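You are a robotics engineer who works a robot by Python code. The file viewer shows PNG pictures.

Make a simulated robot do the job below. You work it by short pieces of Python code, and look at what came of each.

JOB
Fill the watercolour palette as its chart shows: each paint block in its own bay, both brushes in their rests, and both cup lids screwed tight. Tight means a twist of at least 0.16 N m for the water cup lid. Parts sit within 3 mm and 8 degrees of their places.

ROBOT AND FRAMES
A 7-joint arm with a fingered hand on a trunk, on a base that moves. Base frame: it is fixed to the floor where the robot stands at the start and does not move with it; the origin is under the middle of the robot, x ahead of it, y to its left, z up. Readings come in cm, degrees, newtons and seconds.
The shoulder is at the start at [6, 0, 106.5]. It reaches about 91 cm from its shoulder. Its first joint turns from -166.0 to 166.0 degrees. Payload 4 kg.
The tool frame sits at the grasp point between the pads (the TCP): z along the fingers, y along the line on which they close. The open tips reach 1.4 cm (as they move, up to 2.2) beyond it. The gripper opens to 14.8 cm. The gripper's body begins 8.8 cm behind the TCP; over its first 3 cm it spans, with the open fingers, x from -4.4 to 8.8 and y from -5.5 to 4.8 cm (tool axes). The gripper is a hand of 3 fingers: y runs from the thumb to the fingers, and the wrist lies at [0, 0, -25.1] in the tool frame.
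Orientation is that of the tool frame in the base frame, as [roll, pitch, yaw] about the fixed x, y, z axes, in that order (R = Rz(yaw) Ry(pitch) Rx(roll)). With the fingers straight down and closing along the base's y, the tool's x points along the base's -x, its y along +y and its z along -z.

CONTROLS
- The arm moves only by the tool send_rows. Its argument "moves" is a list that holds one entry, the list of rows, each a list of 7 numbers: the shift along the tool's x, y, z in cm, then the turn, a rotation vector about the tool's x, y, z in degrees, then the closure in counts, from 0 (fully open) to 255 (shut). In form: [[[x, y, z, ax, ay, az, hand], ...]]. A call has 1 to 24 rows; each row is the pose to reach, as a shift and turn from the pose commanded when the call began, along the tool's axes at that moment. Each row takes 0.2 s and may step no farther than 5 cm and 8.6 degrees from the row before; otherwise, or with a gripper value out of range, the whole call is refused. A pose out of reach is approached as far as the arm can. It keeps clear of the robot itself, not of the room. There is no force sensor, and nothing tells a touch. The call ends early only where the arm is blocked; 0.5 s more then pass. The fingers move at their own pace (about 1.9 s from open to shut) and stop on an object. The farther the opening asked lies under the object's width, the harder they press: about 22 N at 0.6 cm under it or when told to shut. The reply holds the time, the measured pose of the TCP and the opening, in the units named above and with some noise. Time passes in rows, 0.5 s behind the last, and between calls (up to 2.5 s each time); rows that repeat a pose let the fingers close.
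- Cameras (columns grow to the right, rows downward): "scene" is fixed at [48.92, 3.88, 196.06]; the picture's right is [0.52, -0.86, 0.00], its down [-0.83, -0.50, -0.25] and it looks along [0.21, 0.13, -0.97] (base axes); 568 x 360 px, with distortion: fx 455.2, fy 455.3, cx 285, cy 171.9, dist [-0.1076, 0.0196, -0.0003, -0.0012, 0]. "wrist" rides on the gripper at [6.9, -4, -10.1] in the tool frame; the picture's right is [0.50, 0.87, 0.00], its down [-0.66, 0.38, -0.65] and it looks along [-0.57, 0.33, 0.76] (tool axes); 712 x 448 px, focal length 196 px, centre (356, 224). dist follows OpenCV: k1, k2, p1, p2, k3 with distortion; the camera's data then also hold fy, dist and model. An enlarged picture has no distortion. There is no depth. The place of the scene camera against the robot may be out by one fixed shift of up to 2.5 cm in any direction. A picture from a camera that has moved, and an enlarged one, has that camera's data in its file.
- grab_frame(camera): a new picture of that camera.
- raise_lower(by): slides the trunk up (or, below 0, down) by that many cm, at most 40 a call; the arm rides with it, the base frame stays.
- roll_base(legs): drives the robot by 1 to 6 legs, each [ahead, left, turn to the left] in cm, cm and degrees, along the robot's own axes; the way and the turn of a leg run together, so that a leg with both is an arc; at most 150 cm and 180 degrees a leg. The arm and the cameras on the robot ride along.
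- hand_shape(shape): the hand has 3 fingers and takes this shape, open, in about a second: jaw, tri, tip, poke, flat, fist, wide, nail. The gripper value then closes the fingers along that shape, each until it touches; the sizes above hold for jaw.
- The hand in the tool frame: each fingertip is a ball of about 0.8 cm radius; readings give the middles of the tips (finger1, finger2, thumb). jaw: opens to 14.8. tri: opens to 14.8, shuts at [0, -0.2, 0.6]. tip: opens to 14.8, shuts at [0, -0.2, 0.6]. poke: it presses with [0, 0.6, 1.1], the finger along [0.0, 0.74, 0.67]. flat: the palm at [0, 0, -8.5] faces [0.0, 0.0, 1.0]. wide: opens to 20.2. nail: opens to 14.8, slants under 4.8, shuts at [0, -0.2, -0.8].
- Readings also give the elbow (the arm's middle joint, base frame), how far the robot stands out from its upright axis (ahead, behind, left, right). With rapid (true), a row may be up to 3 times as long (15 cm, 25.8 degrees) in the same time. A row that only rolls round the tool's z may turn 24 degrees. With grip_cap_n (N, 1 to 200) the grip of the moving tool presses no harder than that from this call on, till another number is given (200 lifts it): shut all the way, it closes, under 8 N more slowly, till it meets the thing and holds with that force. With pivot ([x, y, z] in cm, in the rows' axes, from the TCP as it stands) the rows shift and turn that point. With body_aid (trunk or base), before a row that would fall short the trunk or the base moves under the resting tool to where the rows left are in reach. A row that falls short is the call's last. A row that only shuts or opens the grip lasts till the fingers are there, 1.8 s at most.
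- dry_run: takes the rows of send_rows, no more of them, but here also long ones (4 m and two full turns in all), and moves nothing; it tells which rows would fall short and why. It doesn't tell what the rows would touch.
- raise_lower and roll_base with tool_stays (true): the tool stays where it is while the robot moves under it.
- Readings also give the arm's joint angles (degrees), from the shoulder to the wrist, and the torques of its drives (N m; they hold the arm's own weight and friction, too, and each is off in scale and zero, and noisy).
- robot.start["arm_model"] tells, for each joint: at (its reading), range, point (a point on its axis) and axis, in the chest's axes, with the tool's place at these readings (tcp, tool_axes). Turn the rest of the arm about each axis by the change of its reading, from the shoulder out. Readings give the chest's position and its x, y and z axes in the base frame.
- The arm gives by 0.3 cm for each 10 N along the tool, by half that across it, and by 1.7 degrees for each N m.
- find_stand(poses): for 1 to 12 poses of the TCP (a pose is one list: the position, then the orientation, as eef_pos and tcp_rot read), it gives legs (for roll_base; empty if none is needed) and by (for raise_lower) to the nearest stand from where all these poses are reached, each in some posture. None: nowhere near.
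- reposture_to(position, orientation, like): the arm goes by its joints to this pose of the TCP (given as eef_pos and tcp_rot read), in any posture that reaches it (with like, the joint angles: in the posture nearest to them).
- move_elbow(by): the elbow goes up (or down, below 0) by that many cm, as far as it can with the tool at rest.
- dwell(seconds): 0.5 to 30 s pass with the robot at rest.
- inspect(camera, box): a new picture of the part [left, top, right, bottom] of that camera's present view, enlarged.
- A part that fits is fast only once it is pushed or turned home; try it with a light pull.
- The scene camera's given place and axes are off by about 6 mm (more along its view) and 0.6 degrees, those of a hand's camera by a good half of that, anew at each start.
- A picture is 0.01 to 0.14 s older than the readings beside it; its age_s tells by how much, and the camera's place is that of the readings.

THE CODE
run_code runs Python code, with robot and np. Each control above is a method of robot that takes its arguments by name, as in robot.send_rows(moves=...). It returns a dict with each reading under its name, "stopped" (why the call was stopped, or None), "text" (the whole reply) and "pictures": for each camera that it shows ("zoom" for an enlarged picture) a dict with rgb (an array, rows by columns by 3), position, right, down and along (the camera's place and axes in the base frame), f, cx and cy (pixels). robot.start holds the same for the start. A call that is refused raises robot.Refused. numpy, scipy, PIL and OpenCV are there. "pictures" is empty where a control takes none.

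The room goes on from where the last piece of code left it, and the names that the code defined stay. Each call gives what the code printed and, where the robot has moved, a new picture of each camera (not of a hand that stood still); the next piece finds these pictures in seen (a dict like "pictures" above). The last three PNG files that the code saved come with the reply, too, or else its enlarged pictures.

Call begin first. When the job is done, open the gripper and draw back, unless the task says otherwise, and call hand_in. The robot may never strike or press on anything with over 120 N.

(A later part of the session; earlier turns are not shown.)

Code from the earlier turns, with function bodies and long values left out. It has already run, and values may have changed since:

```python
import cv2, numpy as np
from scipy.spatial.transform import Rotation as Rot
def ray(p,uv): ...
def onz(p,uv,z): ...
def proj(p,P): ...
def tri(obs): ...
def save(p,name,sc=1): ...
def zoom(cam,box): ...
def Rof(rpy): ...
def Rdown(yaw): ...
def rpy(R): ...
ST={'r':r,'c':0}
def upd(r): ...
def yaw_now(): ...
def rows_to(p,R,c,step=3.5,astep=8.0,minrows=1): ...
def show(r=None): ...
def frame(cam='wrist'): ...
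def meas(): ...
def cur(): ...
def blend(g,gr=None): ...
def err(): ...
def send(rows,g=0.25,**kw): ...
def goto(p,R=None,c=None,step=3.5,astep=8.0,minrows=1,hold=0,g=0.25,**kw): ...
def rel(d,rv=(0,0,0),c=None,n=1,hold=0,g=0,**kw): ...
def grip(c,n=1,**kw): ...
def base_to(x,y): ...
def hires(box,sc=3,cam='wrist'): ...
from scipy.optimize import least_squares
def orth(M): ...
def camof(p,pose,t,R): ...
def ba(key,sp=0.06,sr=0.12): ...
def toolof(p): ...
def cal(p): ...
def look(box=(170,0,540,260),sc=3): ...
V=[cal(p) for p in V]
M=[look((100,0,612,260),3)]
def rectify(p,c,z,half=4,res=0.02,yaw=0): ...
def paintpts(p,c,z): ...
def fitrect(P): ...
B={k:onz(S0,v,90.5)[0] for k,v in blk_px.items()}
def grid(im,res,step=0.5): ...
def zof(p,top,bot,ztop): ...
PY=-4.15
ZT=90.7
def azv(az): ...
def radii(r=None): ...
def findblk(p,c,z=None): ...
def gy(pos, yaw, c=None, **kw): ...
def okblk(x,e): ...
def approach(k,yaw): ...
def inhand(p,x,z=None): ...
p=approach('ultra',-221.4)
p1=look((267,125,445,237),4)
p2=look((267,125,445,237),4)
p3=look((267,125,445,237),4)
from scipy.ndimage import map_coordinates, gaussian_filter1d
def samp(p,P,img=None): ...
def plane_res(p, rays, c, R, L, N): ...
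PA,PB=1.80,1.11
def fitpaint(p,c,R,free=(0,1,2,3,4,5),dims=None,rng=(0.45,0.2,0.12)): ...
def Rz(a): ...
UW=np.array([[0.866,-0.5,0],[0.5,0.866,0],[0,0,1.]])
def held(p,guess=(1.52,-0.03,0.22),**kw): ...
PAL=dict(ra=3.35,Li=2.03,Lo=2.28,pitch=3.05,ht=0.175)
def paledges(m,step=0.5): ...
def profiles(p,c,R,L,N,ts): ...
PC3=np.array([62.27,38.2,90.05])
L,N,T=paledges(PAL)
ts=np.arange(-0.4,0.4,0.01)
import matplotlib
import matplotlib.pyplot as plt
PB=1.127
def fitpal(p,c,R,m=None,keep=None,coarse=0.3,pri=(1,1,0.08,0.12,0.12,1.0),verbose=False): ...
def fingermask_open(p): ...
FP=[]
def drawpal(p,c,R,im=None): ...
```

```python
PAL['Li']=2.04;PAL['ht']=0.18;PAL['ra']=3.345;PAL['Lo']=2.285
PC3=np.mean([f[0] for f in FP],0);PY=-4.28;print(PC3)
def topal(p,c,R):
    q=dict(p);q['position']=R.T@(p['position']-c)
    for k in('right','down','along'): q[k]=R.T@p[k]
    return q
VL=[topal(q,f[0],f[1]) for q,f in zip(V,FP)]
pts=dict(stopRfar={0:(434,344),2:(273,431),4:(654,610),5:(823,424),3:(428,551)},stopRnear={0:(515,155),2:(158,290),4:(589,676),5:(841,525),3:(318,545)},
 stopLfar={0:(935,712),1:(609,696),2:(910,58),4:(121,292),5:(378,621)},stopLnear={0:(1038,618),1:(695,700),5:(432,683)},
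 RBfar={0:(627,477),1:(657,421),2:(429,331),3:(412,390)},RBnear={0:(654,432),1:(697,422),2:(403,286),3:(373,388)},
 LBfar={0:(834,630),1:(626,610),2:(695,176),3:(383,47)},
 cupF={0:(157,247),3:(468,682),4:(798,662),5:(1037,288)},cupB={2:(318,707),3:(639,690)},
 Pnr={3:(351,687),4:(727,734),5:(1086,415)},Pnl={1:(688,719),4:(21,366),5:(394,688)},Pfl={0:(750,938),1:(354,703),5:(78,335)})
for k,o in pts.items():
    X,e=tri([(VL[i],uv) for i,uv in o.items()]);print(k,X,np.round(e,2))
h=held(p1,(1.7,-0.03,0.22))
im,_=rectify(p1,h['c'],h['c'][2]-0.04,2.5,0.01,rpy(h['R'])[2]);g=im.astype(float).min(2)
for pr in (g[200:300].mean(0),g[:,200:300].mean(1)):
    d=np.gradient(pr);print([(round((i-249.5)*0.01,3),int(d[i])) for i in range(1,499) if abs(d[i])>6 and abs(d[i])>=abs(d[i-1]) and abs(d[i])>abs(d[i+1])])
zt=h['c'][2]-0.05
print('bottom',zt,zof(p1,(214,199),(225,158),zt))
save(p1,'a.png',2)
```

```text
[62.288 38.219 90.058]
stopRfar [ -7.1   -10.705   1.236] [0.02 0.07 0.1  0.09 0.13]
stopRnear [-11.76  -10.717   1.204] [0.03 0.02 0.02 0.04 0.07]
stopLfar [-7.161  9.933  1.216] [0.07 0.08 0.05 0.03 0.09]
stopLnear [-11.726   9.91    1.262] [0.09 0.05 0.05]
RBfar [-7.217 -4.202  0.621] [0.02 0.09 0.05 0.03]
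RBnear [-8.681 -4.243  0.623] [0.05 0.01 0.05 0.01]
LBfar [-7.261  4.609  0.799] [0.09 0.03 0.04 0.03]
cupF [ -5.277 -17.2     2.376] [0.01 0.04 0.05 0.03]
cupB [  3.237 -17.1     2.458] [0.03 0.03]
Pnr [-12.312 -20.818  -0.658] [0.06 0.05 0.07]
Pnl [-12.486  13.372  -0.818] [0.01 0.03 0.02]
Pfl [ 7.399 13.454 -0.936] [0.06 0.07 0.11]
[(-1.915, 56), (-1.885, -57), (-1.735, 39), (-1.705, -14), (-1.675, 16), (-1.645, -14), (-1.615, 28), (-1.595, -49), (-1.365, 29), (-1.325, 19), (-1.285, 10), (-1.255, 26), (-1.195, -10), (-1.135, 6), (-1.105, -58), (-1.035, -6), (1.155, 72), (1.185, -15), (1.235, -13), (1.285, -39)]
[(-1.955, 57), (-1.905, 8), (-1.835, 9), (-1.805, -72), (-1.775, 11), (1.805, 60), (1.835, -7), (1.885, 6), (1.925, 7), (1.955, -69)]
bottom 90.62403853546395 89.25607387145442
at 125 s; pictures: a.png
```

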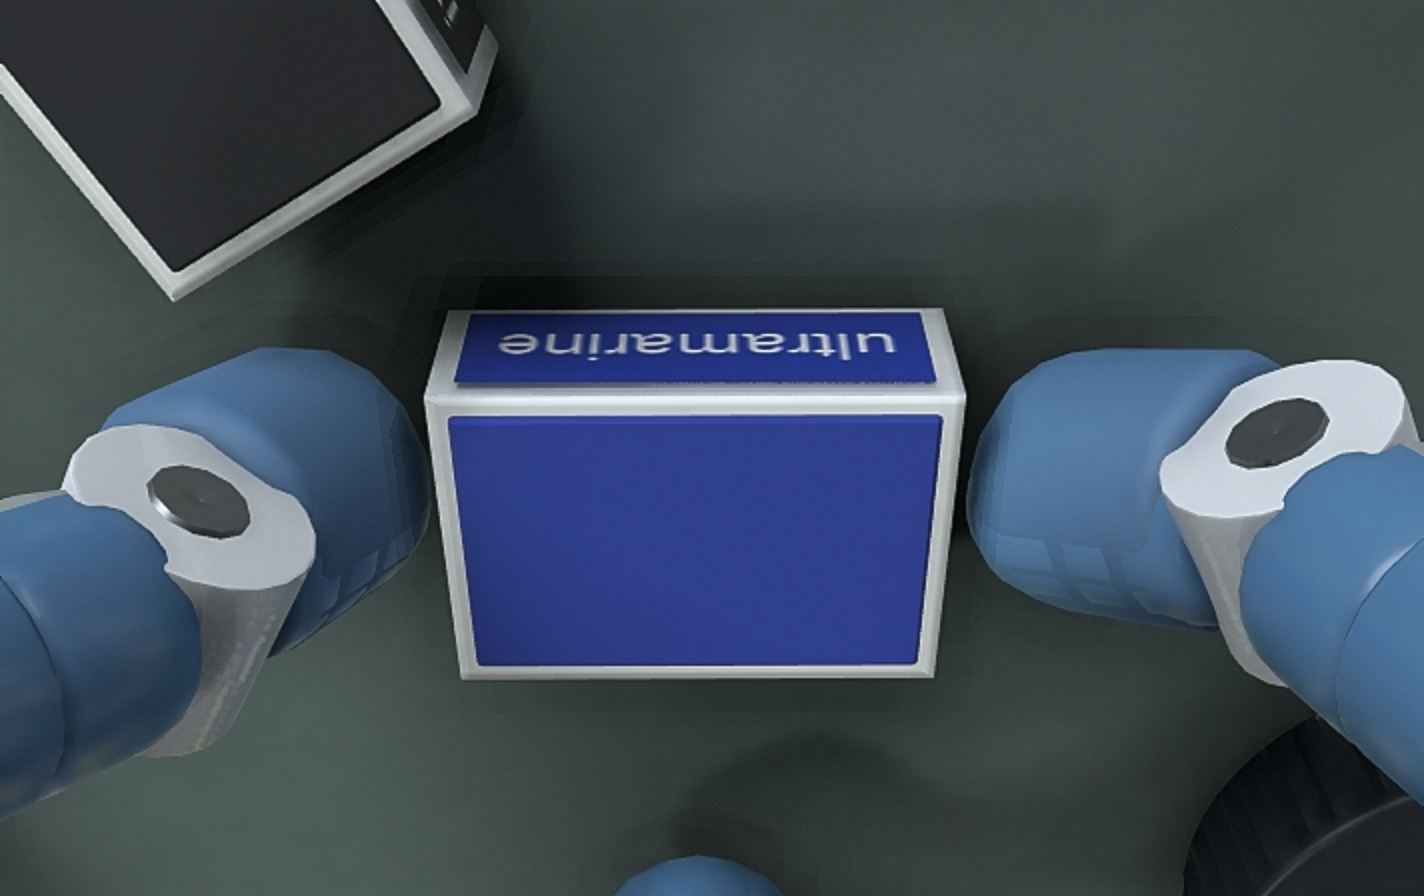

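```python
ROWS={1:['ultra','violet','pink','crimson','red','orange','ochre','lemon'],-1:['cerulean','turq','viridian','sap','sienna','umber','black','white']}
BAY={k:np.array([s*PAL['ra'],(i-3.5)*PAL['pitch'],0]) for s,l in ROWS.items() for i,k in enumerate(l)}
DONE=[];HB=1.5
POLY=[[(326,166),(326,204),(266,236),(272,340),(180,360),(192,225),(202,188),(255,180),(298,162)],[(382,166),(382,208),(441,234),(436,340),(522,360),(508,225),(498,188),(430,164)],[(336,220),(374,220),(374,345),(336,345)],[(140,448),(185,360),(300,330),(410,330),(525,360),(570,448)]]
def boxpts(c,R,m=0.1):
    return np.array([c+R@np.array([sx*(1.95+m),sy*(1.275+m),z]) for sx in(-1,1) for sy in(-1,1) for z in(m,-HB)])
def mkkeep(p,pc,pR,h=None,polys=POLY,extra=()):
    mask=np.zeros(p['rgb'].shape[:2],np.uint8)
    for po in polys:
        uv=(np.array(po,float)-[356,224])/196.4*p['f']+[p['cx'],p['cy']];cv2.fillPoly(mask,[uv.astype(np.int32)],1)
    boxes=[boxpts(pc+pR@(BAY[k]+[0,0,0.8]),pR,0.03) for k in list(DONE)+list(extra)]
    if h: boxes.append(boxpts(h['c'],h['R']))
    for b in boxes:
        if ((b-p['position'])@p['along']).min()>1: cv2.fillConvexPoly(mask,cv2.convexHull(proj(p,b).astype(np.int32)),1)
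    def keep(Pw,L):
        uv=proj(p,Pw).round().astype(int);H,W=mask.shape
        ok=(uv[:,0]>=0)&(uv[:,0]<W)&(uv[:,1]>=0)&(uv[:,1]<H)&(np.linalg.norm(Pw-p['position'],axis=1)<24)
        ok[ok]=mask[uv[ok,1],uv[ok,0]]==0
        return ok
    return keep
PALP=[PC3.copy(),Rz(PY)]
def measure(k,verbose=False,guess=None,box=(179,40,533,336)):
    p=look(box,3)
    h=held(p,guess if guess is not None else ST.get('uwz',(1.52,-0.03,0.25)))
    if h['n']<36: save(p,'a.png');raise RuntimeError('held fit bad %s'%h)
    ST['uwz']=h['uwz']
    pc,pR,d=fitpal(p,PALP[0],PALP[1],keep=mkkeep(p,*PALP,h),verbose=verbose)
    loc=pR.T@(h['c']-pc)-BAY[k]
    Rl=pR.T@h['R']
    if Rl[0,0]<0: Rl=Rl@Rz(180)
    ang=Rot.from_matrix(Rl).as_rotvec(degrees=True)
    ST['m']=dict(p=p,h=h,pc=pc,pR=pR,loc=loc,ang=ang,d=d)
    print(f"  {k} loc {loc} ang {np.round(ang,1)} uwz {h['uwz']} pal {pc-PC3} n{len(d['r'])} mad {np.median(abs(d['r'])):.3f}")
    return ST['m']
def drawm(m):
    p=m['p'];im=p['rgb'].copy()
    for uv in proj(p,m['pc']+m['d']['L']@m['pR'].T): cv2.circle(im,(int(uv[0]*8),int(uv[1]*8)),10,(255,0,0),-1,cv2.LINE_AA,3)
    return im
PYAW=PY+90-30
rel((0,0,6.5),n=4)
gy((60,0,100),-100);base_to(9,18);gy(cur()[0],-100)
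T=PC3+Rz(PY)@BAY['ultra']+1.53*azv(PYAW+30)
gy([T[0],T[1],100],PYAW);show()
gy([T[0],T[1],94.5],PYAW,step=2)
m=measure('ultra',True);save(drawm(m),'a.png')
```

```text
pos [65.03, 28.9, 99.9] rot [-180.0, 0.1, -124.2] yaw 55.7 open 4.34 tips [[2.55, 1.63, 0.58], [-2.44, 1.43, 0.59], [0.0, -3.15, 0.56]] q [-21.5, 30.2, -13.4, 82.7, 7.3, 68.0, -138.7] base [9.06, 18.1, 0.2]
  n 95 / 95 med res by type [-0.019, 0.008, -0.004] mad 0.014 x [ 0.217  0.01  -0.054  0.008 -0.007  0.06 ]
  ultra loc [-0.268  0.23   4.268] ang [-3.5  0.5 -0.7] uwz [ 1.532 -0.033  0.344] pal [ 0.217 -0.006 -0.054] n95 mad 0.014
at 140 s; pictures: scene, wrist, a.png
```

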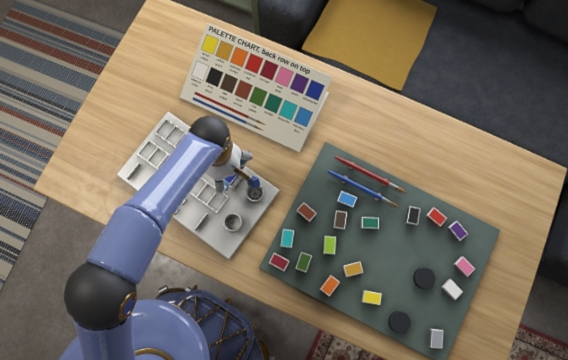

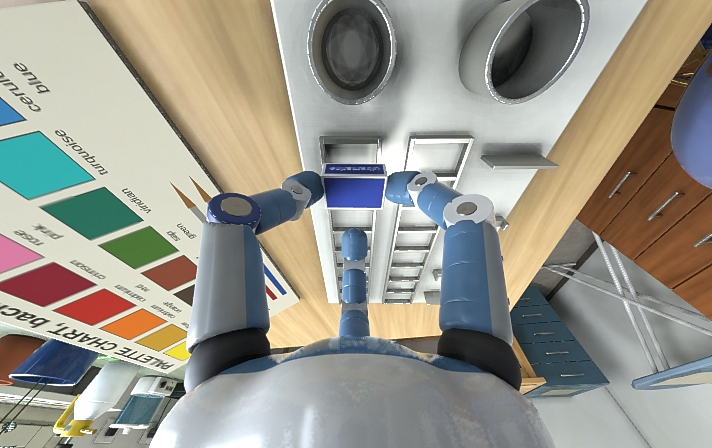

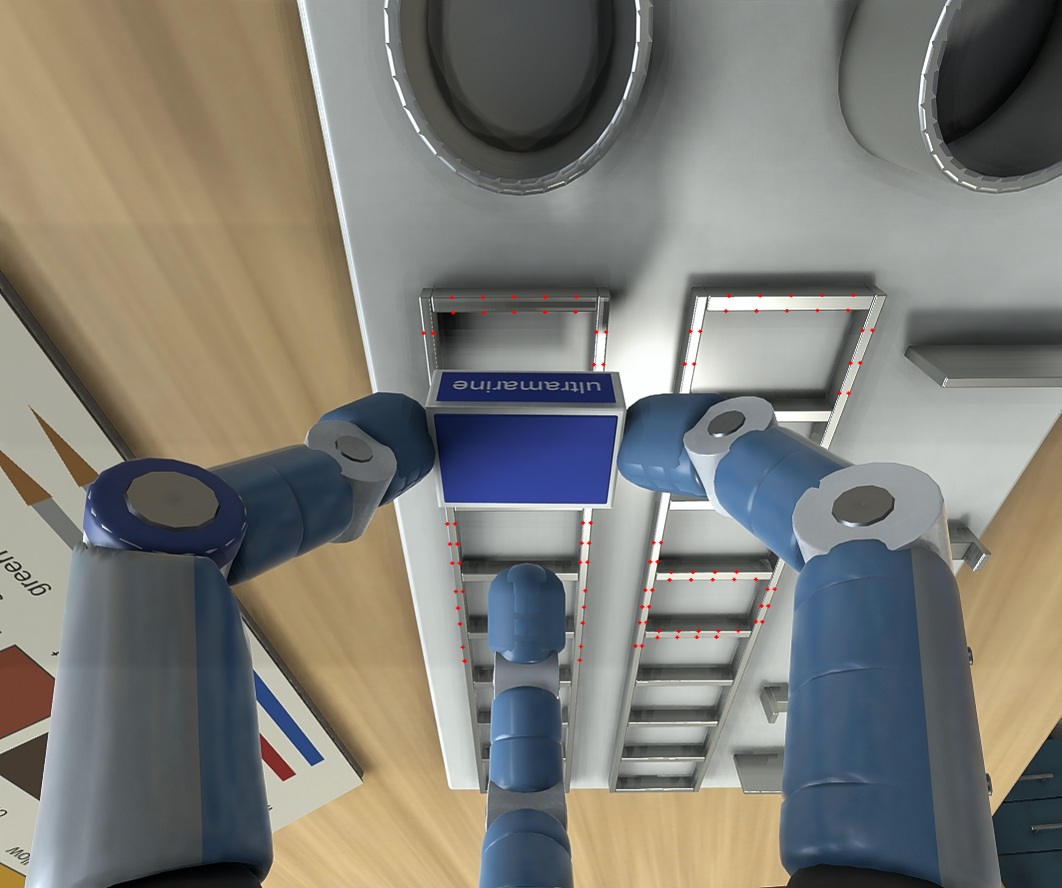

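```python
def servo_step(m,z,gain=1.0,tiltgain=1.0):
    pR=m['pR'];c=m['h']['c'];t=m['p']['raw'][0]
    rv=-m['ang']*np.array([tiltgain,tiltgain,1.0]);rv=np.clip(rv,-7,7)
    rv[:2]=np.where(abs(rv[:2])<0.7,0,rv[:2]); rv[2]=0 if abs(rv[2])<0.25 else rv[2]
    dR=Rot.from_rotvec(pR@rv,degrees=True).as_matrix()
    rest=np.radians(m['ang']+rv)
    bot=m['loc'][:2]+np.array([-rest[1],rest[0]])*HB
    dl=np.array([-bot[0]*gain,-bot[1]*gain,z-m['loc'][2]])
    d=pR@dl+(dR-np.eye(3))@(t-c)
    n=max(1,int(np.ceil(np.linalg.norm(d)/1.0)),int(np.ceil(np.linalg.norm(rv)/4)))
    return rel(d,pR@rv,n=n,hold=1)
def boterr(m):
    a=np.radians(m['ang']);return m['loc'][:2]+np.array([-a[1],a[0]])*HB
servo_step(m,2.2)
for i in range(3):
    m=measure('ultra');print('   bottom',boterr(m))
    servo_step(m,1.8)
m=measure('ultra');print('   bottom',boterr(m));save(drawm(m),'a.png');show()
```

```text
ultra loc [ 0.09  -0.014  2.141] ang [-0.3  0.4  0.3] uwz [ 1.532 -0.034  0.343] pal [ 0.157 -0.123 -0.177] n91 mad 0.015
   bottom [ 0.081 -0.021]
  ultra loc [0.021 0.075 1.863] ang [-0.2  0.4 -0. ] uwz [ 1.532 -0.034  0.343] pal [ 0.243 -0.123 -0.205] n90 mad 0.016
   bottom [0.01  0.069]
  ultra loc [-0.006 -0.064  1.681] ang [-0.2  0.3 -0. ] uwz [ 1.532 -0.034  0.343] pal [ 0.303 -0.19  -0.129] n77 mad 0.022
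   bottom [-0.015 -0.071]
  ultra loc [-0.022  0.012  1.82 ] ang [-0.4  0.4  0. ] uwz [ 1.532 -0.034  0.343] pal [ 0.266 -0.203 -0.143] n84 mad 0.017
   bottom [-0.032  0.003]
pos [65.09, 28.67, 92.22] rot [178.4, 3.2, -123.9] yaw 56.2 open 4.34 tips [[2.55, 1.63, 0.58], [-2.44, 1.43, 0.59], [0.0, -3.15, 0.56]] q [-19.0, 34.4, -12.1, 90.2, 12.5, 55.6, -144.2] base [9.06, 18.11, 0.2]
at 143 s; pictures: scene, wrist, a.png
```

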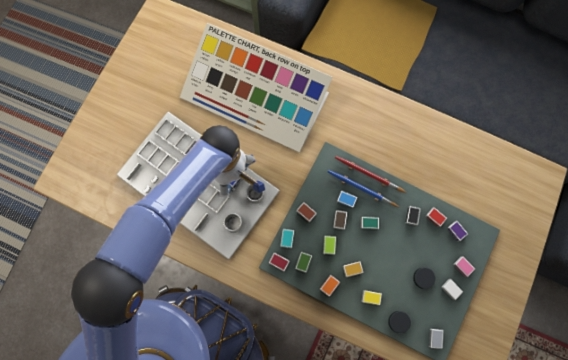

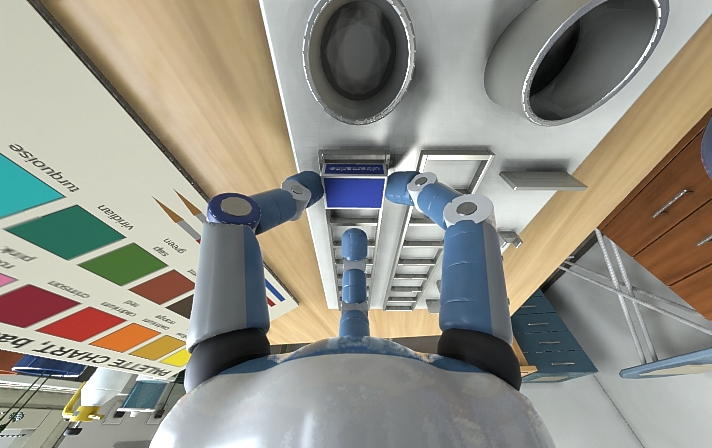

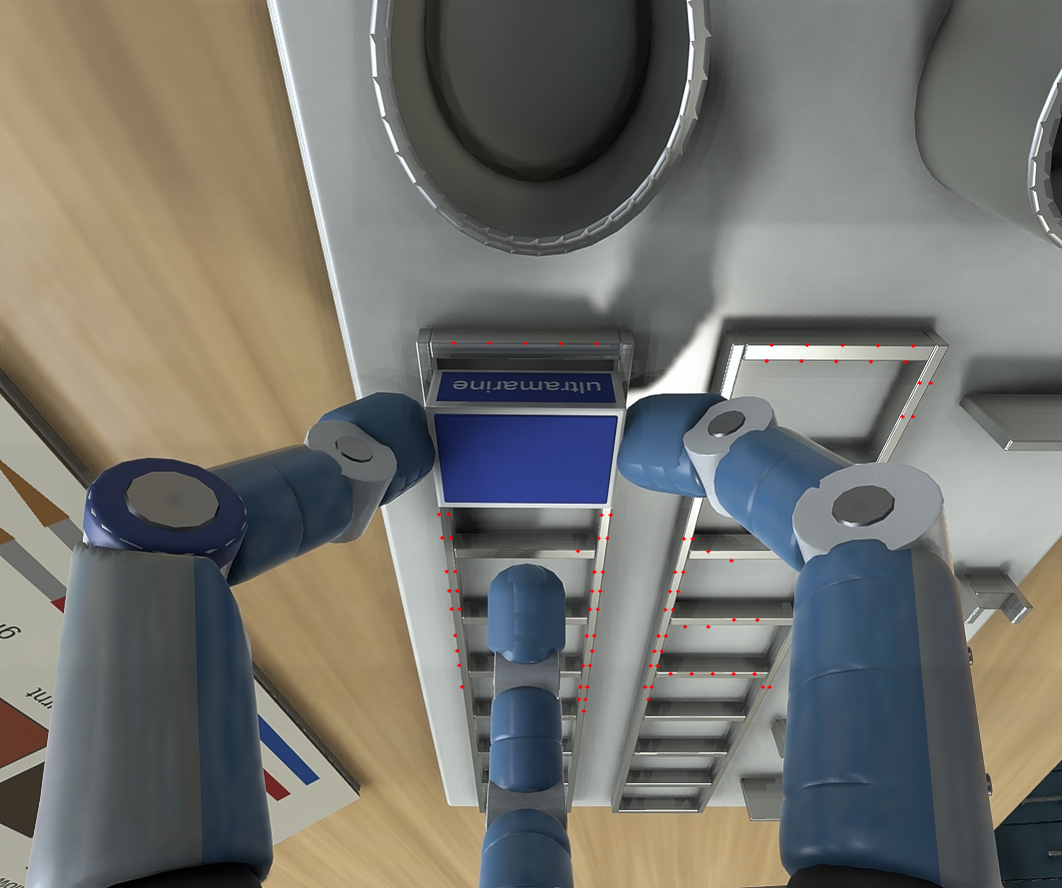

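```python
PALP[0]=m['pc'].copy()
servo_step(m,1.62)
for i in range(2):
    m=measure('ultra',True);print('   bottom',boterr(m))
def drawbox(p,m,k,im=None):
    im=p['rgb'].copy() if im is None else im
    def poly(P,col): cv2.polylines(im,[(proj(p,P)*8).astype(np.int32)],True,col,1,cv2.LINE_AA,3)
    sq=np.array([[1,1,0],[1,-1,0],[-1,-1,0],[-1,1,0.]])
    poly(m['pc']+(BAY[k]+sq*[2.04,1.345,0])@m['pR'].T,(255,0,0))
    h=m['h'];poly(h['c']+(sq*[1.95,1.275,0]-[0,0,HB])@h['R'].T,(0,255,0))
    return im
q=look((297,135,416,210),6);save(np.vstack([q['rgb'],drawbox(q,m,'ultra')]),'a.png',1.5)
```

```text
n 106 / 107 med res by type [0.001, 0.003, -0.01] mad 0.013 x [-0.131  0.091 -0.059  0.027 -0.004  0.021]
  ultra loc [ 0.045 -0.063  1.717] ang [-0.2  0.4 -0.1] uwz [ 1.532 -0.034  0.343] pal [ 0.143 -0.102 -0.202] n106 mad 0.013
   bottom [ 0.035 -0.068]
  n 105 / 107 med res by type [-0.0, 0.003, -0.009] mad 0.013 x [-0.132  0.09  -0.06   0.021 -0.005  0.029]
  ultra loc [ 0.045 -0.063  1.717] ang [-0.2  0.4 -0.1] uwz [ 1.532 -0.034  0.343] pal [ 0.142 -0.103 -0.203] n105 mad 0.013
   bottom [ 0.034 -0.068]
at 143 s; pictures: scene, wrist, a.png
```

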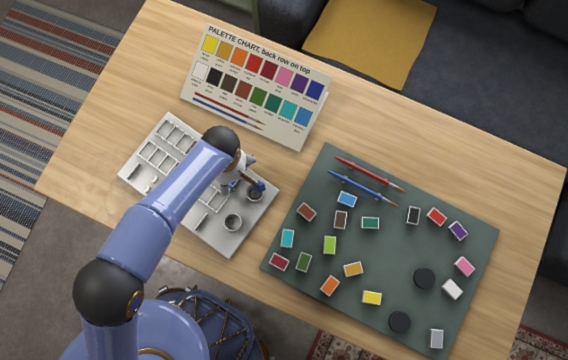

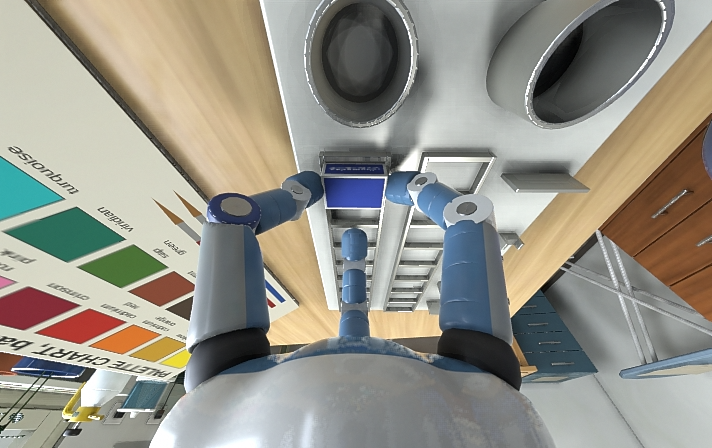

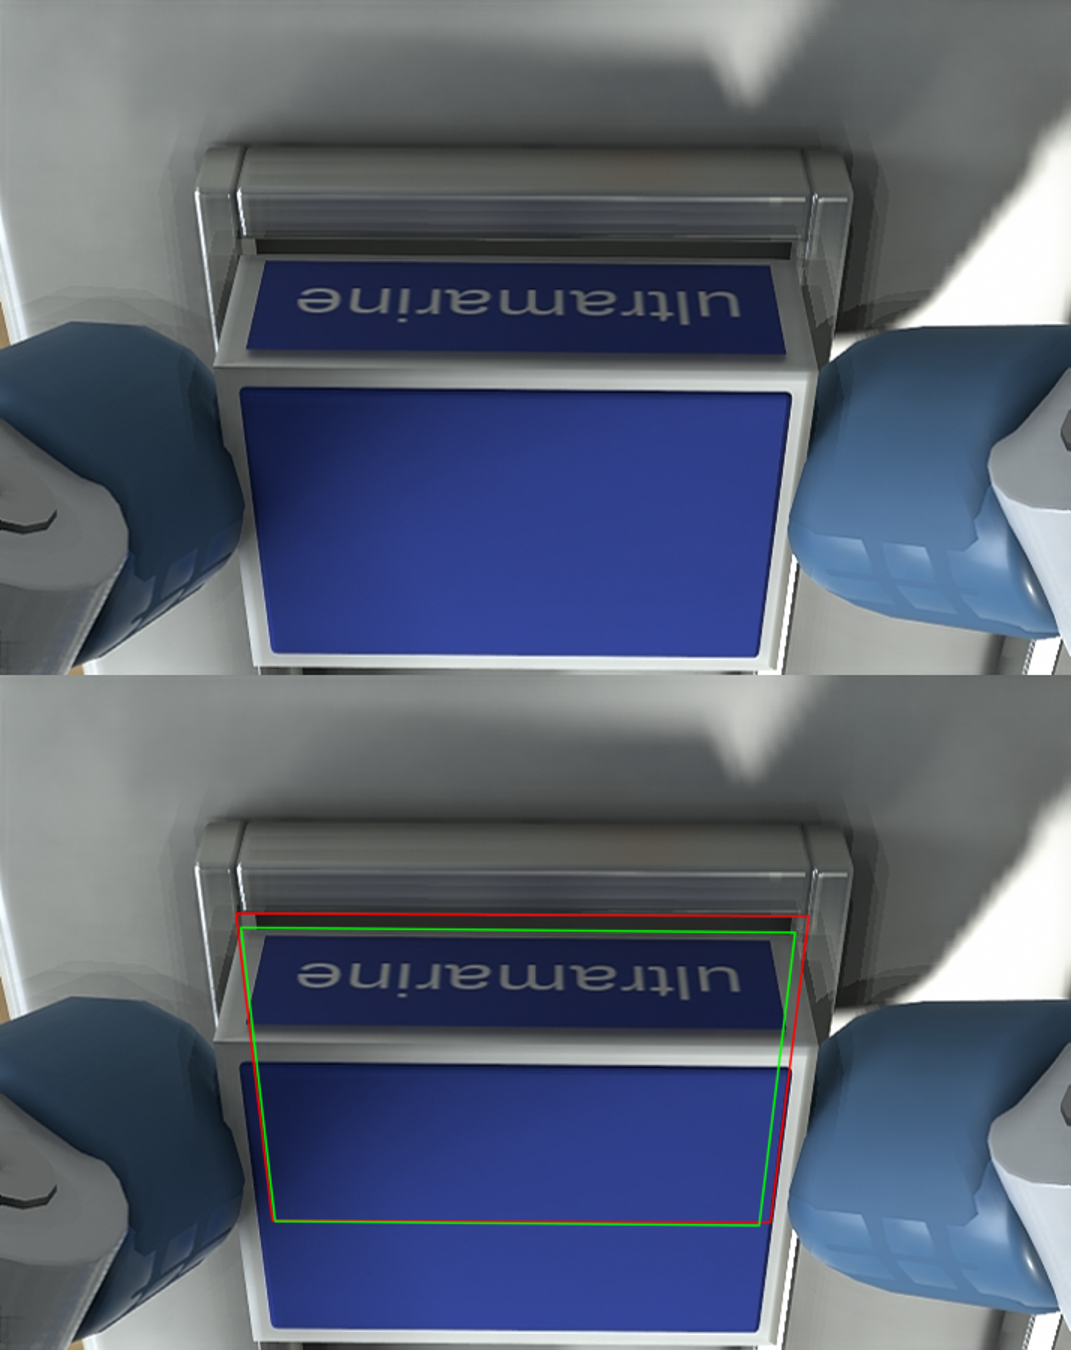

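```python
PALP[0]=m['pc'].copy()
servo_step(m,1.65)
m=measure('ultra');print('   bottom',boterr(m),err()[0])
if abs(boterr(m)).max()>0.04:
    servo_step(m,1.62);m=measure('ultra');print('   bottom',boterr(m),err()[0])
for i in range(2):
    rel((0,0,-0.22),hold=1);m=measure('ultra');print('   bottom',boterr(m),err()[0])
q=look((297,135,416,210),6);save(q,'a.png',1.5)
```

```text
ultra loc [ 0.078 -0.053  1.678] ang [-0.2  0.4 -0.1] uwz [ 1.532 -0.034  0.343] pal [ 0.14  -0.089 -0.208] n102 mad 0.014
   bottom [ 0.068 -0.058] [ 0.003 -0.165 -0.071]
  ultra loc [ 0.051 -0.037  1.621] ang [ 1.1  0.4 -0.1] uwz [ 1.571 -0.039  0.31 ] pal [ 0.243 -0.078 -0.177] n102 mad 0.011
   bottom [ 0.041 -0.009] [ 0.046 -0.198  0.017]
  ultra loc [-0.019  0.051  1.368] ang [-3.6  0.3  0.1] uwz [ 1.569 -0.037  0.324] pal [ 0.254 -0.13  -0.2  ] n98 mad 0.015
   bottom [-0.027 -0.043] [ 0.016  0.032 -0.123]
  ultra loc [-0.025 -0.038  1.211] ang [ 0.1  0.1 -0.1] uwz [ 1.558 -0.024  0.279] pal [ 0.215 -0.084 -0.182] n100 mad 0.014
   bottom [-0.029 -0.036] [ 0.006 -0.138  0.017]
at 145 s; pictures: scene, wrist, a.png
```

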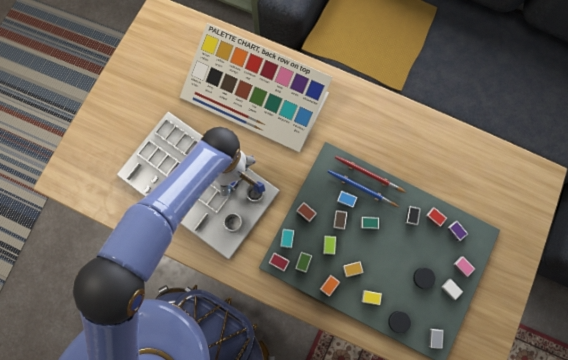

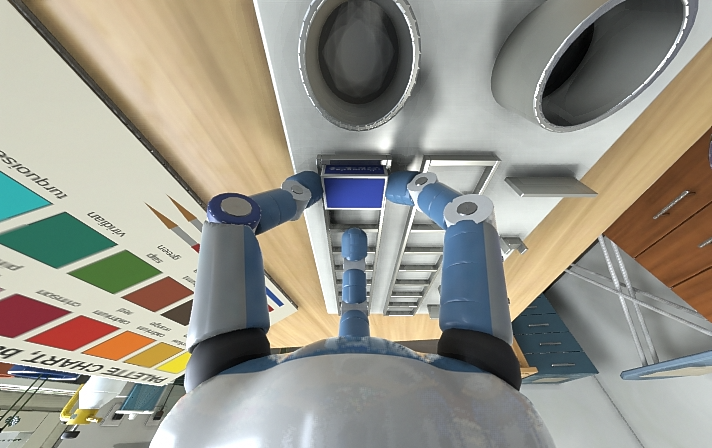

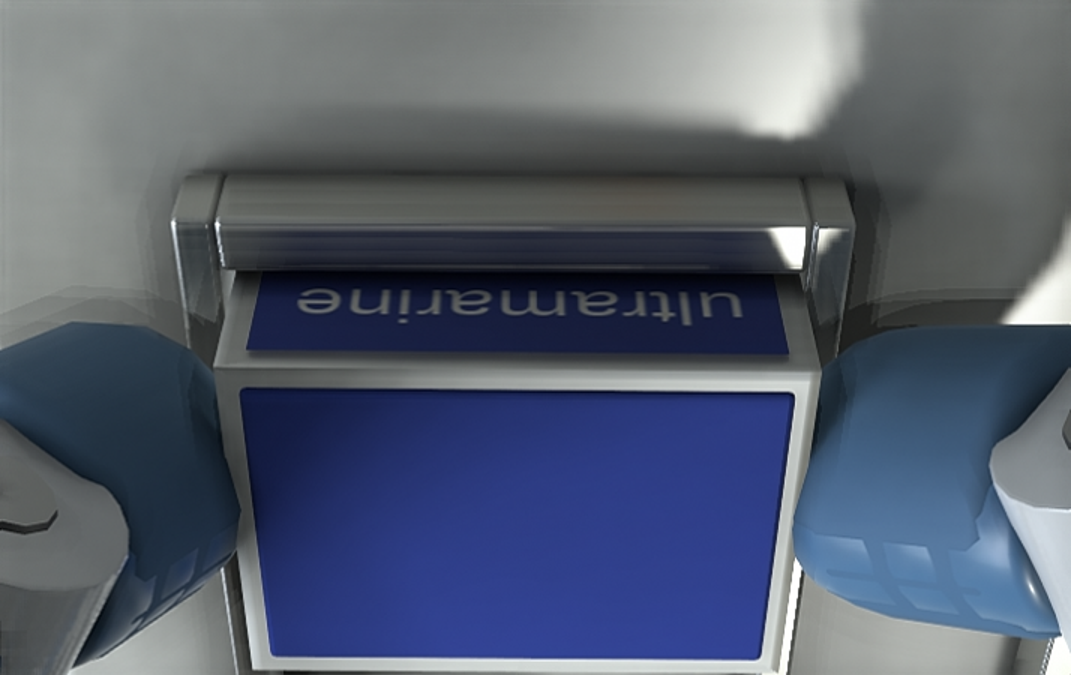

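```python
grip(162,3);print(radii())
def seated(k,p=None):
    p=p or look((179,40,533,336),3)
    pc,pR,d=fitpal(p,PALP[0],PALP[1],keep=mkkeep(p,*PALP,None,extra=[k]))
    pc,pR,d=fitpal(p,pc,PALP[1],keep=mkkeep(p,pc,pR,None,extra=[k]),coarse=0)
    c,R,e,n=fitpaint(p,pc+pR@(BAY[k]+[0,0,0.9]),pR)
    loc=pR.T@(c-pc)-BAY[k];ang=Rot.from_matrix(pR.T@R).as_rotvec(degrees=True)
    print(f'  {k} SEAT loc {loc} ang {np.round(ang,1)} n{n}')
    return loc,ang,p
loc,ang,q=seated('ultra')
rel((0,0,2.5),n=3)
loc,ang,q=seated('ultra');save(q,'a.png')
```

```text
(array([3.51, 3.43, 3.56]), array([0.57, 0.55, 0.7 ]))
  ultra SEAT loc [-0.017 -0.049  1.222] ang [ 0.1  0.  -0.2] n48
  ultra SEAT loc [-0.02  -0.059  1.241] ang [-0.2  0.1 -0.2] n48
at 148 s; pictures: scene, wrist, a.png
```

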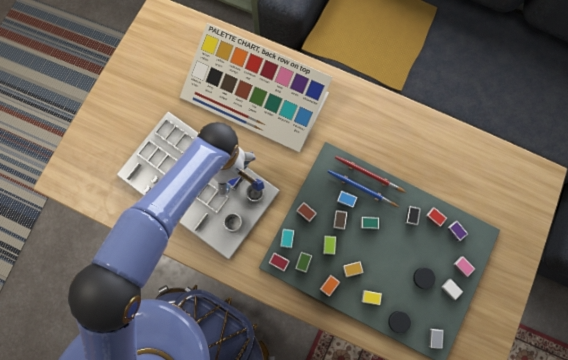

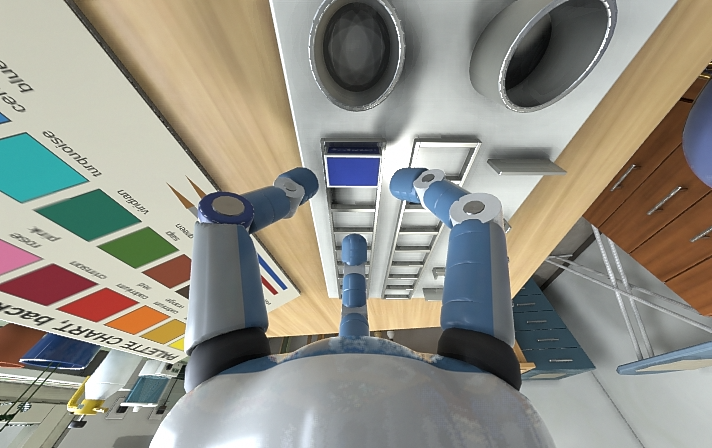

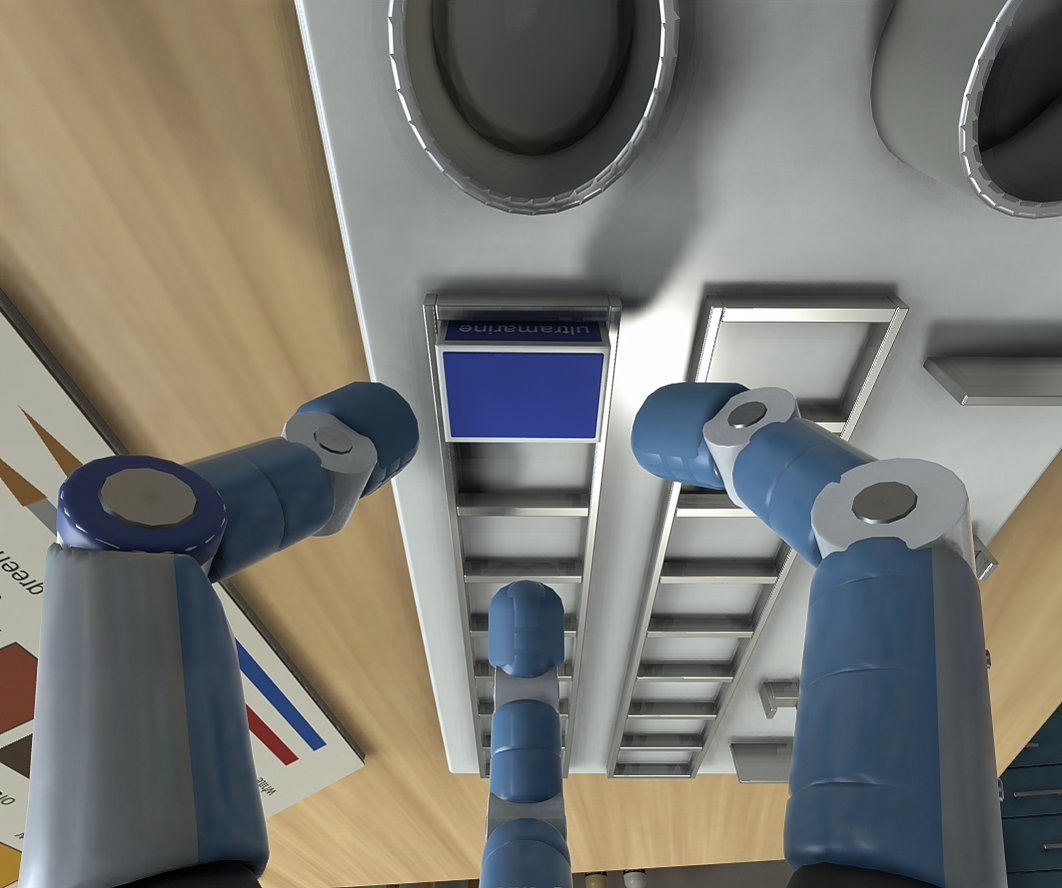

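```python
pc,pR,d=fitpal(q,PALP[0],PALP[1],keep=mkkeep(q,*PALP,None,extra=['ultra']))
ql=topal(q,pc,pR)
def vprofile(p,P0,dirv,along,zs):
    P=np.array([[P0+t*along+z*dirv for z in zs] for t in np.linspace(-1,1,21)]);I,_=samp(p,P,p['rgb'].astype(np.float32).mean(2));return I.mean(0)
zs=np.arange(-1.0,0.3,0.04)
for P0 in ([-3.345,-12.38,0],[3.345,-12.38,0],[3.345,-6.28,0],[3.345,-3.23,0],[-3.7,-3.23,0]):
    print(P0,vprofile(ql,np.array(P0),np.array([0,0,1.]),np.array([0.8,0,0]),zs).round().astype(int))
print(zs)
# block height from an oblique mat view
for k,i in [('viridian',2),('ultra',0),('crimson',3),('grey',2)]:
    c,R,e,n=fitpaint(M[i],[*( [66.62,-15.42] if k=='ultra' else B[k][:2]),90.68],Rz(78.6 if k=='ultra' else B[k][2]),free=(0,1,5))
    v=R.T@(M[i]['position']-c);ax=1 if abs(v[1])>abs(v[0]) else 0;s=np.sign(v[ax])
    P0=c+R[:,ax]*s*(1.275 if ax else 1.95)+R[:,1-ax]*(1.86 if ax else 0)
    zz=np.arange(-2.2,-1.1,0.05);print(k,v,vprofile(M[i],P0,np.array([0,0,1.]),R[:,1-ax]*0.02,zz).round().astype(int))
print(zz)
```

```text
[-3.345, -12.38, 0] [ 57  55  53  53  52  51  52  54  56  55  55  57  60  62  65  68  71  74  78  80  80  82  86  91  79 108 172 234 238 231 231 231 231]
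[3.345, -12.38, 0] [64 62 60 60 60 59 59 58 58 58 58 60 63 65 68 71 74 77 80 82 83 83 93 93 79 68 74 84 77 75 69 53 34]
[3.345, -6.28, 0] [ 96  88  80  73  67  63  62  61  59  57  58  60  62  62  63  66  70  73  77  80  79  82  85  88  93 104 149 157 155 154 154 154 154]
[3.345, -3.23, 0] [133 121 104  87  75  70  66  64  62  57  57  57  58  59  59  61  65  69  73  77  77  78  82  86  88 113 149 156 144 147 139 124 110]
[-3.7, -3.23, 0] [138 123 103  85  74  68  63  61  60  59  59  61  64  64  64  66  70  74  78  81  81  82  85  86  85 133 189 196 187 186 186 186 186]
[-1.   -0.96 -0.92 -0.88 -0.84 -0.8  -0.76 -0.72 -0.68 -0.64 -0.6  -0.56 -0.52 -0.48 -0.44 -0.4  -0.36 -0.32 -0.28 -0.24 -0.2  -0.16 -0.12 -0.08 -0.04  0.
  0.04  0.08  0.12  0.16  0.2   0.24  0.28]
viridian [ -3.965 -13.42   20.343] [41 39 37 35 34 33 32 32 32 32 32 33 32 34 47 55 57 58 61 64 64 66]
ultra [10.407 16.044 20.483] [70 69 68 67 65 63 61 59 58 56 54 43 31 35 44 53 54 55 57 59 62 64]
crimson [22.277  1.826 20.434] [43 41 40 39 38 36 33 30 28 26 23 23 26 24 25 33 37 41 45 50 51 52]
grey [10.864 20.161 20.343] [59 59 58 58 57 55 54 53 52 51 51 45 38 53 65 70 66 66 70 72 73 74]
[-2.2  -2.15 -2.1  -2.05 -2.   -1.95 -1.9  -1.85 -1.8  -1.75 -1.7  -1.65 -1.6  -1.55 -1.5  -1.45 -1.4  -1.35 -1.3  -1.25 -1.2  -1.15]
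at 148 s; pictures: none, as the robot has not moved
```

```python
q2=look((312,125,431,200),6);q3=look((400,125,519,200),6)
for qq in(q2,q3):
    im=qq['rgb'].copy()
    for z,col in[(0,(255,0,0)),(-0.4,(0,255,0)),(-0.8,(0,0,255))]:
        for a in(1.06,5.63,-1.06,-5.63):
            uv=proj(qq,pc+pR@[a,-12.38,z])[0];cv2.circle(im,(int(uv[0]*8),int(uv[1]*8)),12,col,-1,cv2.LINE_AA,3)
    qq['im']=im
save(np.vstack([q2['im'][:300],q3['im'][:300]]),'a.png',2)
```

```text
at 148 s; pictures: a.png
```

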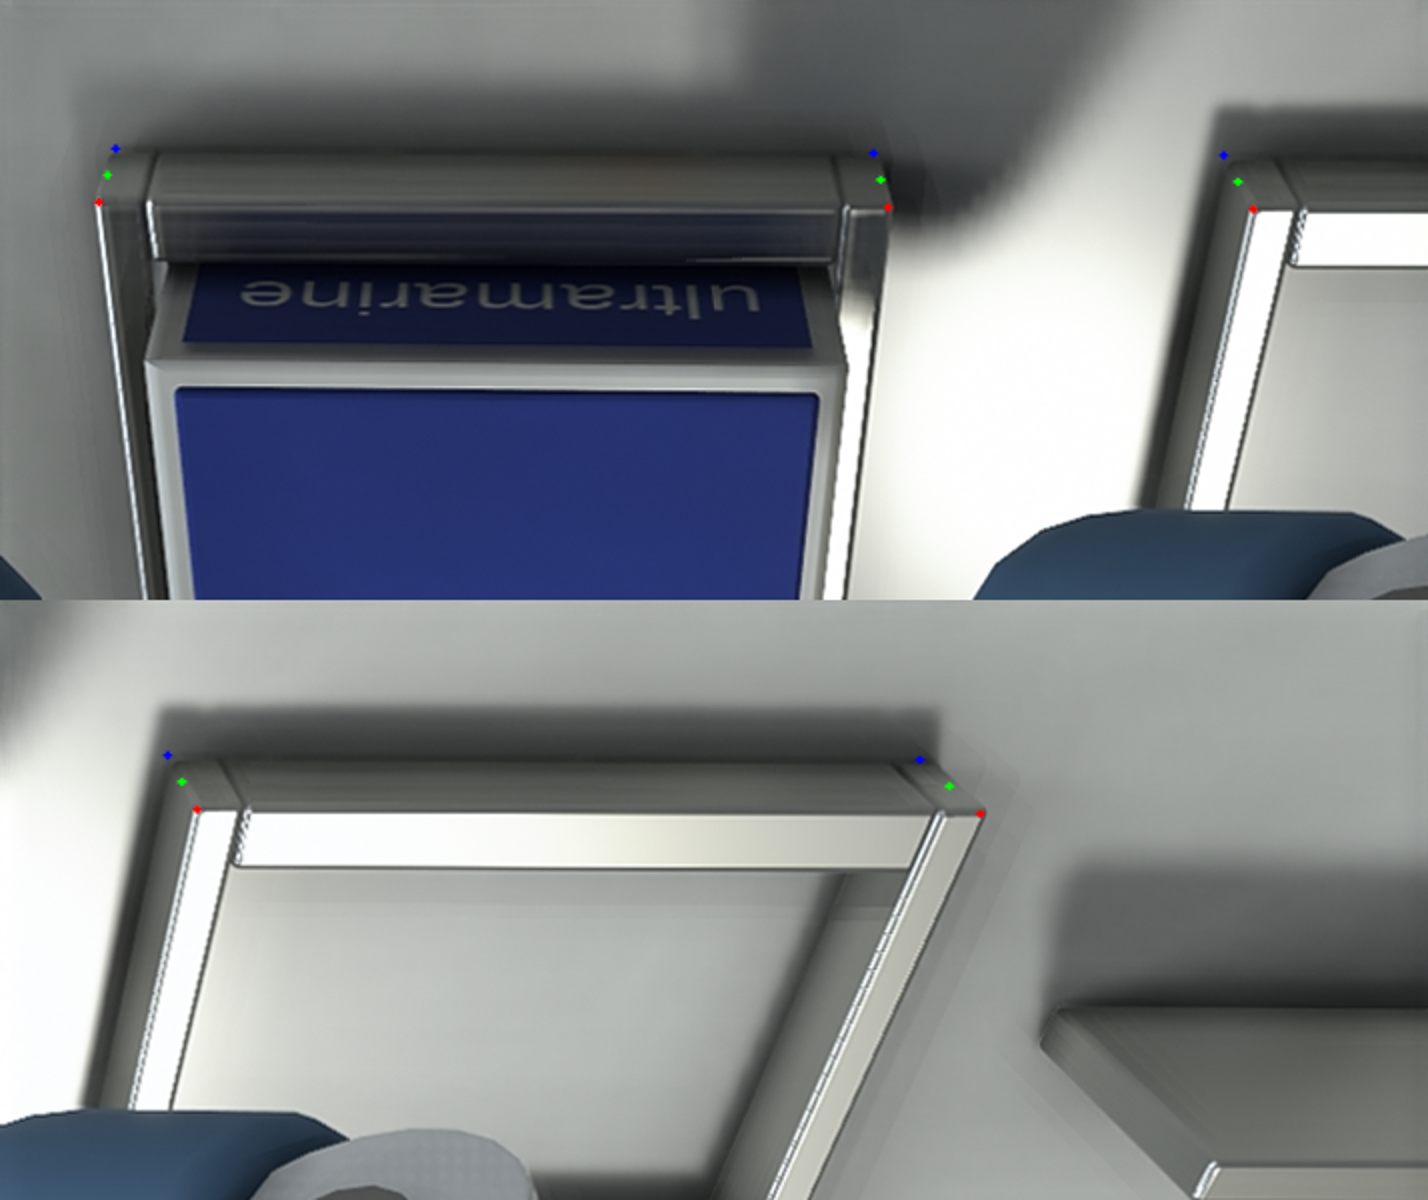

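```python
PALP[0]=pc.copy()
off=cur()[0]-q['raw'][0];print(off)
Tb=pc+pR@BAY['ultra']+off
gy([Tb[0],Tb[1],94.5],PYAW,g=0);grip(250,3);upd(robot.dwell(seconds=1));print(radii());tq0=np.array(ST['r']['joint torques'])
for z in (1.3,1.0,0.75,0.5):
    gy([Tb[0],Tb[1],Tb[2]+1.4+z],PYAW,g=0,step=0.7,hold=2)
    print(z,err()[0],radii(),np.array(ST['r']['joint torques'])-tq0)
q=look((267,140,445,252),4);save(q,'a.png')
rel((0,0,2.5),n=3);grip(162,2)
rel(1.5*azv(PYAW+30))
loc,ang,q=seated('ultra');save(q,'b.png')
```

```text
[ 0.031 -0.086 -0.027]
(array([0.98, 0.97, 1.  ]), array([0.51, 0.66, 0.65]))
1.3 [-0.021 -0.097 -0.054] (array([0.98, 0.9 , 1.  ]), array([0.51, 0.63, 0.65])) [-0.19  0.27 -0.05  0.51 -0.01 -0.01  0.03]
1.0 [0.009 0.043 0.266] (array([0.98, 0.95, 0.89]), array([0.51, 0.48, 0.57])) [-0.42  3.79  0.34  2.31  0.01  0.2   0.02]
0.75 [-0.001  0.023  0.526] (array([0.93, 0.88, 0.89]), array([0.65, 0.65, 0.57])) [-0.23  6.39  0.7   3.47  0.13 -0.05 -0.01]
0.5 [0.019 0.003 0.786] (array([0.93, 0.88, 0.83]), array([0.65, 0.65, 0.59])) [-0.92  8.76  0.81  5.48  0.08  0.09  0.06]
  ultra SEAT loc [-0.025 -0.055  1.262] ang [-0.3 -0.  -0.3] n48
at 158 s; pictures: scene, wrist, a.png, b.png
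```

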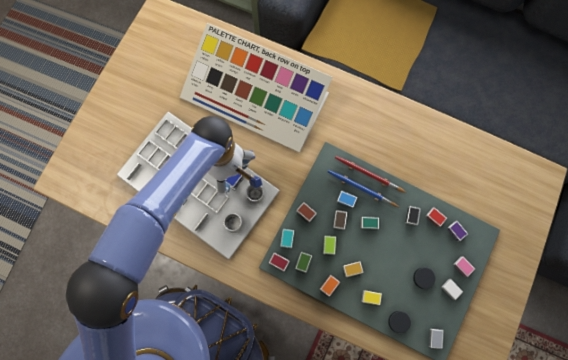

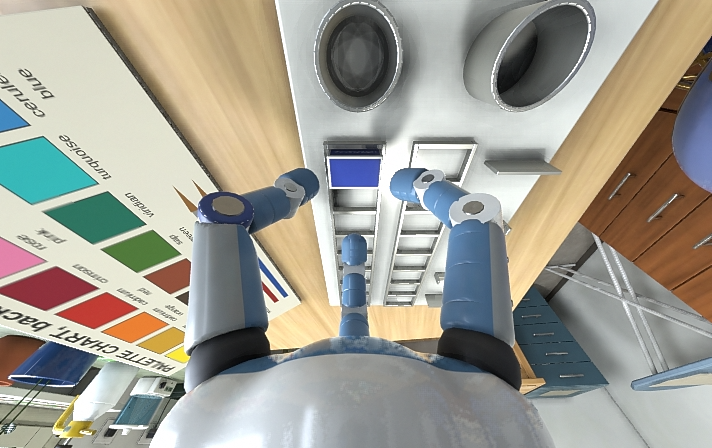

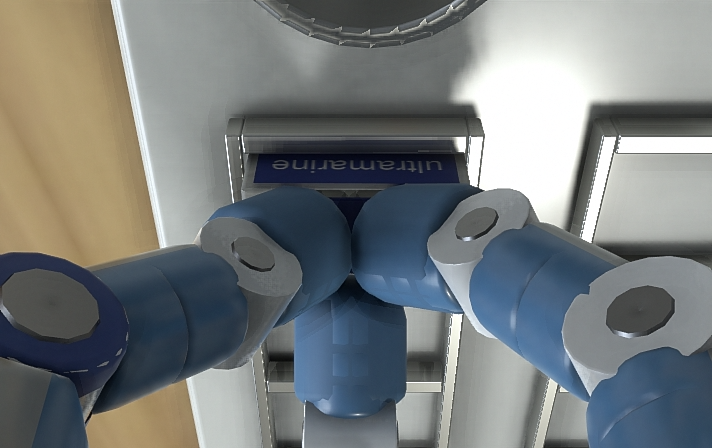

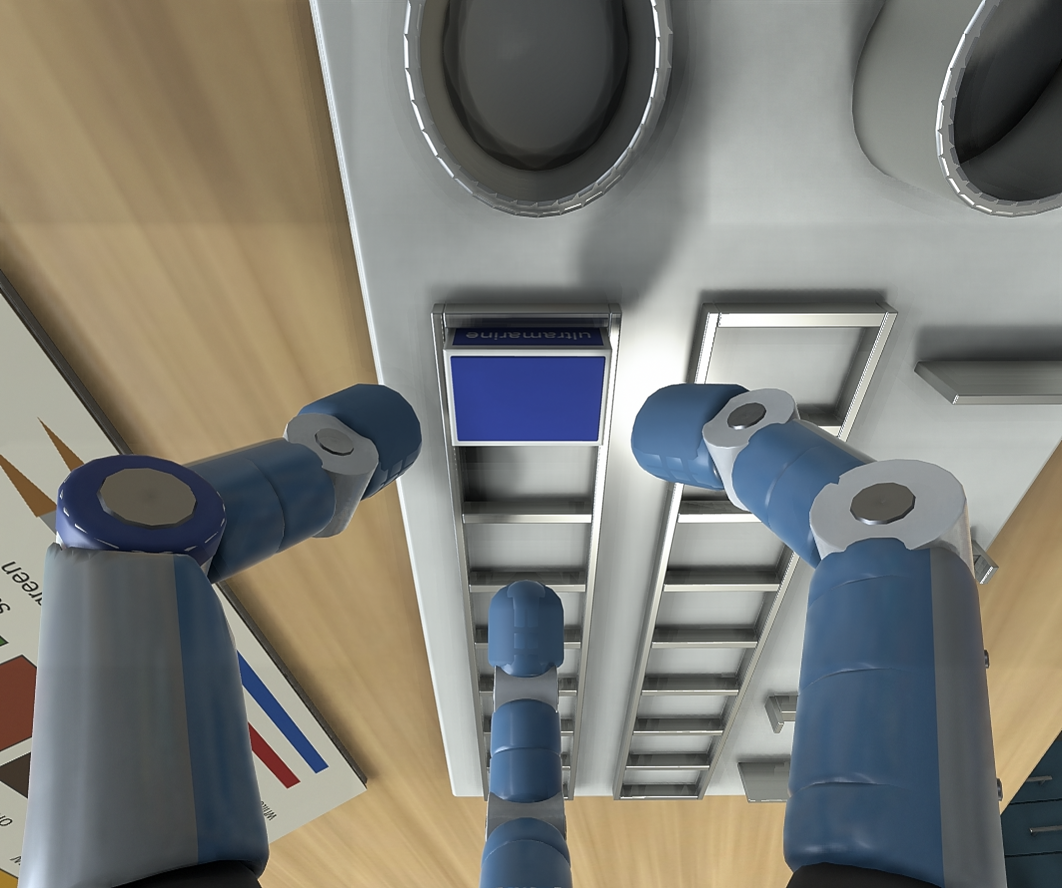

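```python
pc,pR,d=fitpal(q,PALP[0],PALP[1],keep=mkkeep(q,*PALP,None,extra=['ultra']))
ims=[]
for box in[(400,135,519,210),(312,185,431,260)]:
    qq=look(box,6);im=qq['rgb'].copy()
    im=np.clip((im/255.)**0.7*255,0,255).astype(np.uint8)
    for z,col in[(0,(255,0,0)),(-0.4,(0,255,0)),(-0.73,(0,0,255))]:
        for a,b in[(-5.385,-11.3),(-5.385,-10.5),(3.3,-6.28),(4.6,-6.28),(2,-6.28),(-2,-9.33),(-3.3,-9.33)]:
            uv=proj(qq,pc+pR@[a,b,z])[0];cv2.circle(im,(int(uv[0]*8),int(uv[1]*8)),12,col,-1,cv2.LINE_AA,3)
    ims.append(im)
save(np.vstack([ims[0][:300],ims[1][100:400]]),'a.png',2)
```

```text
at 158 s; pictures: a.png
```

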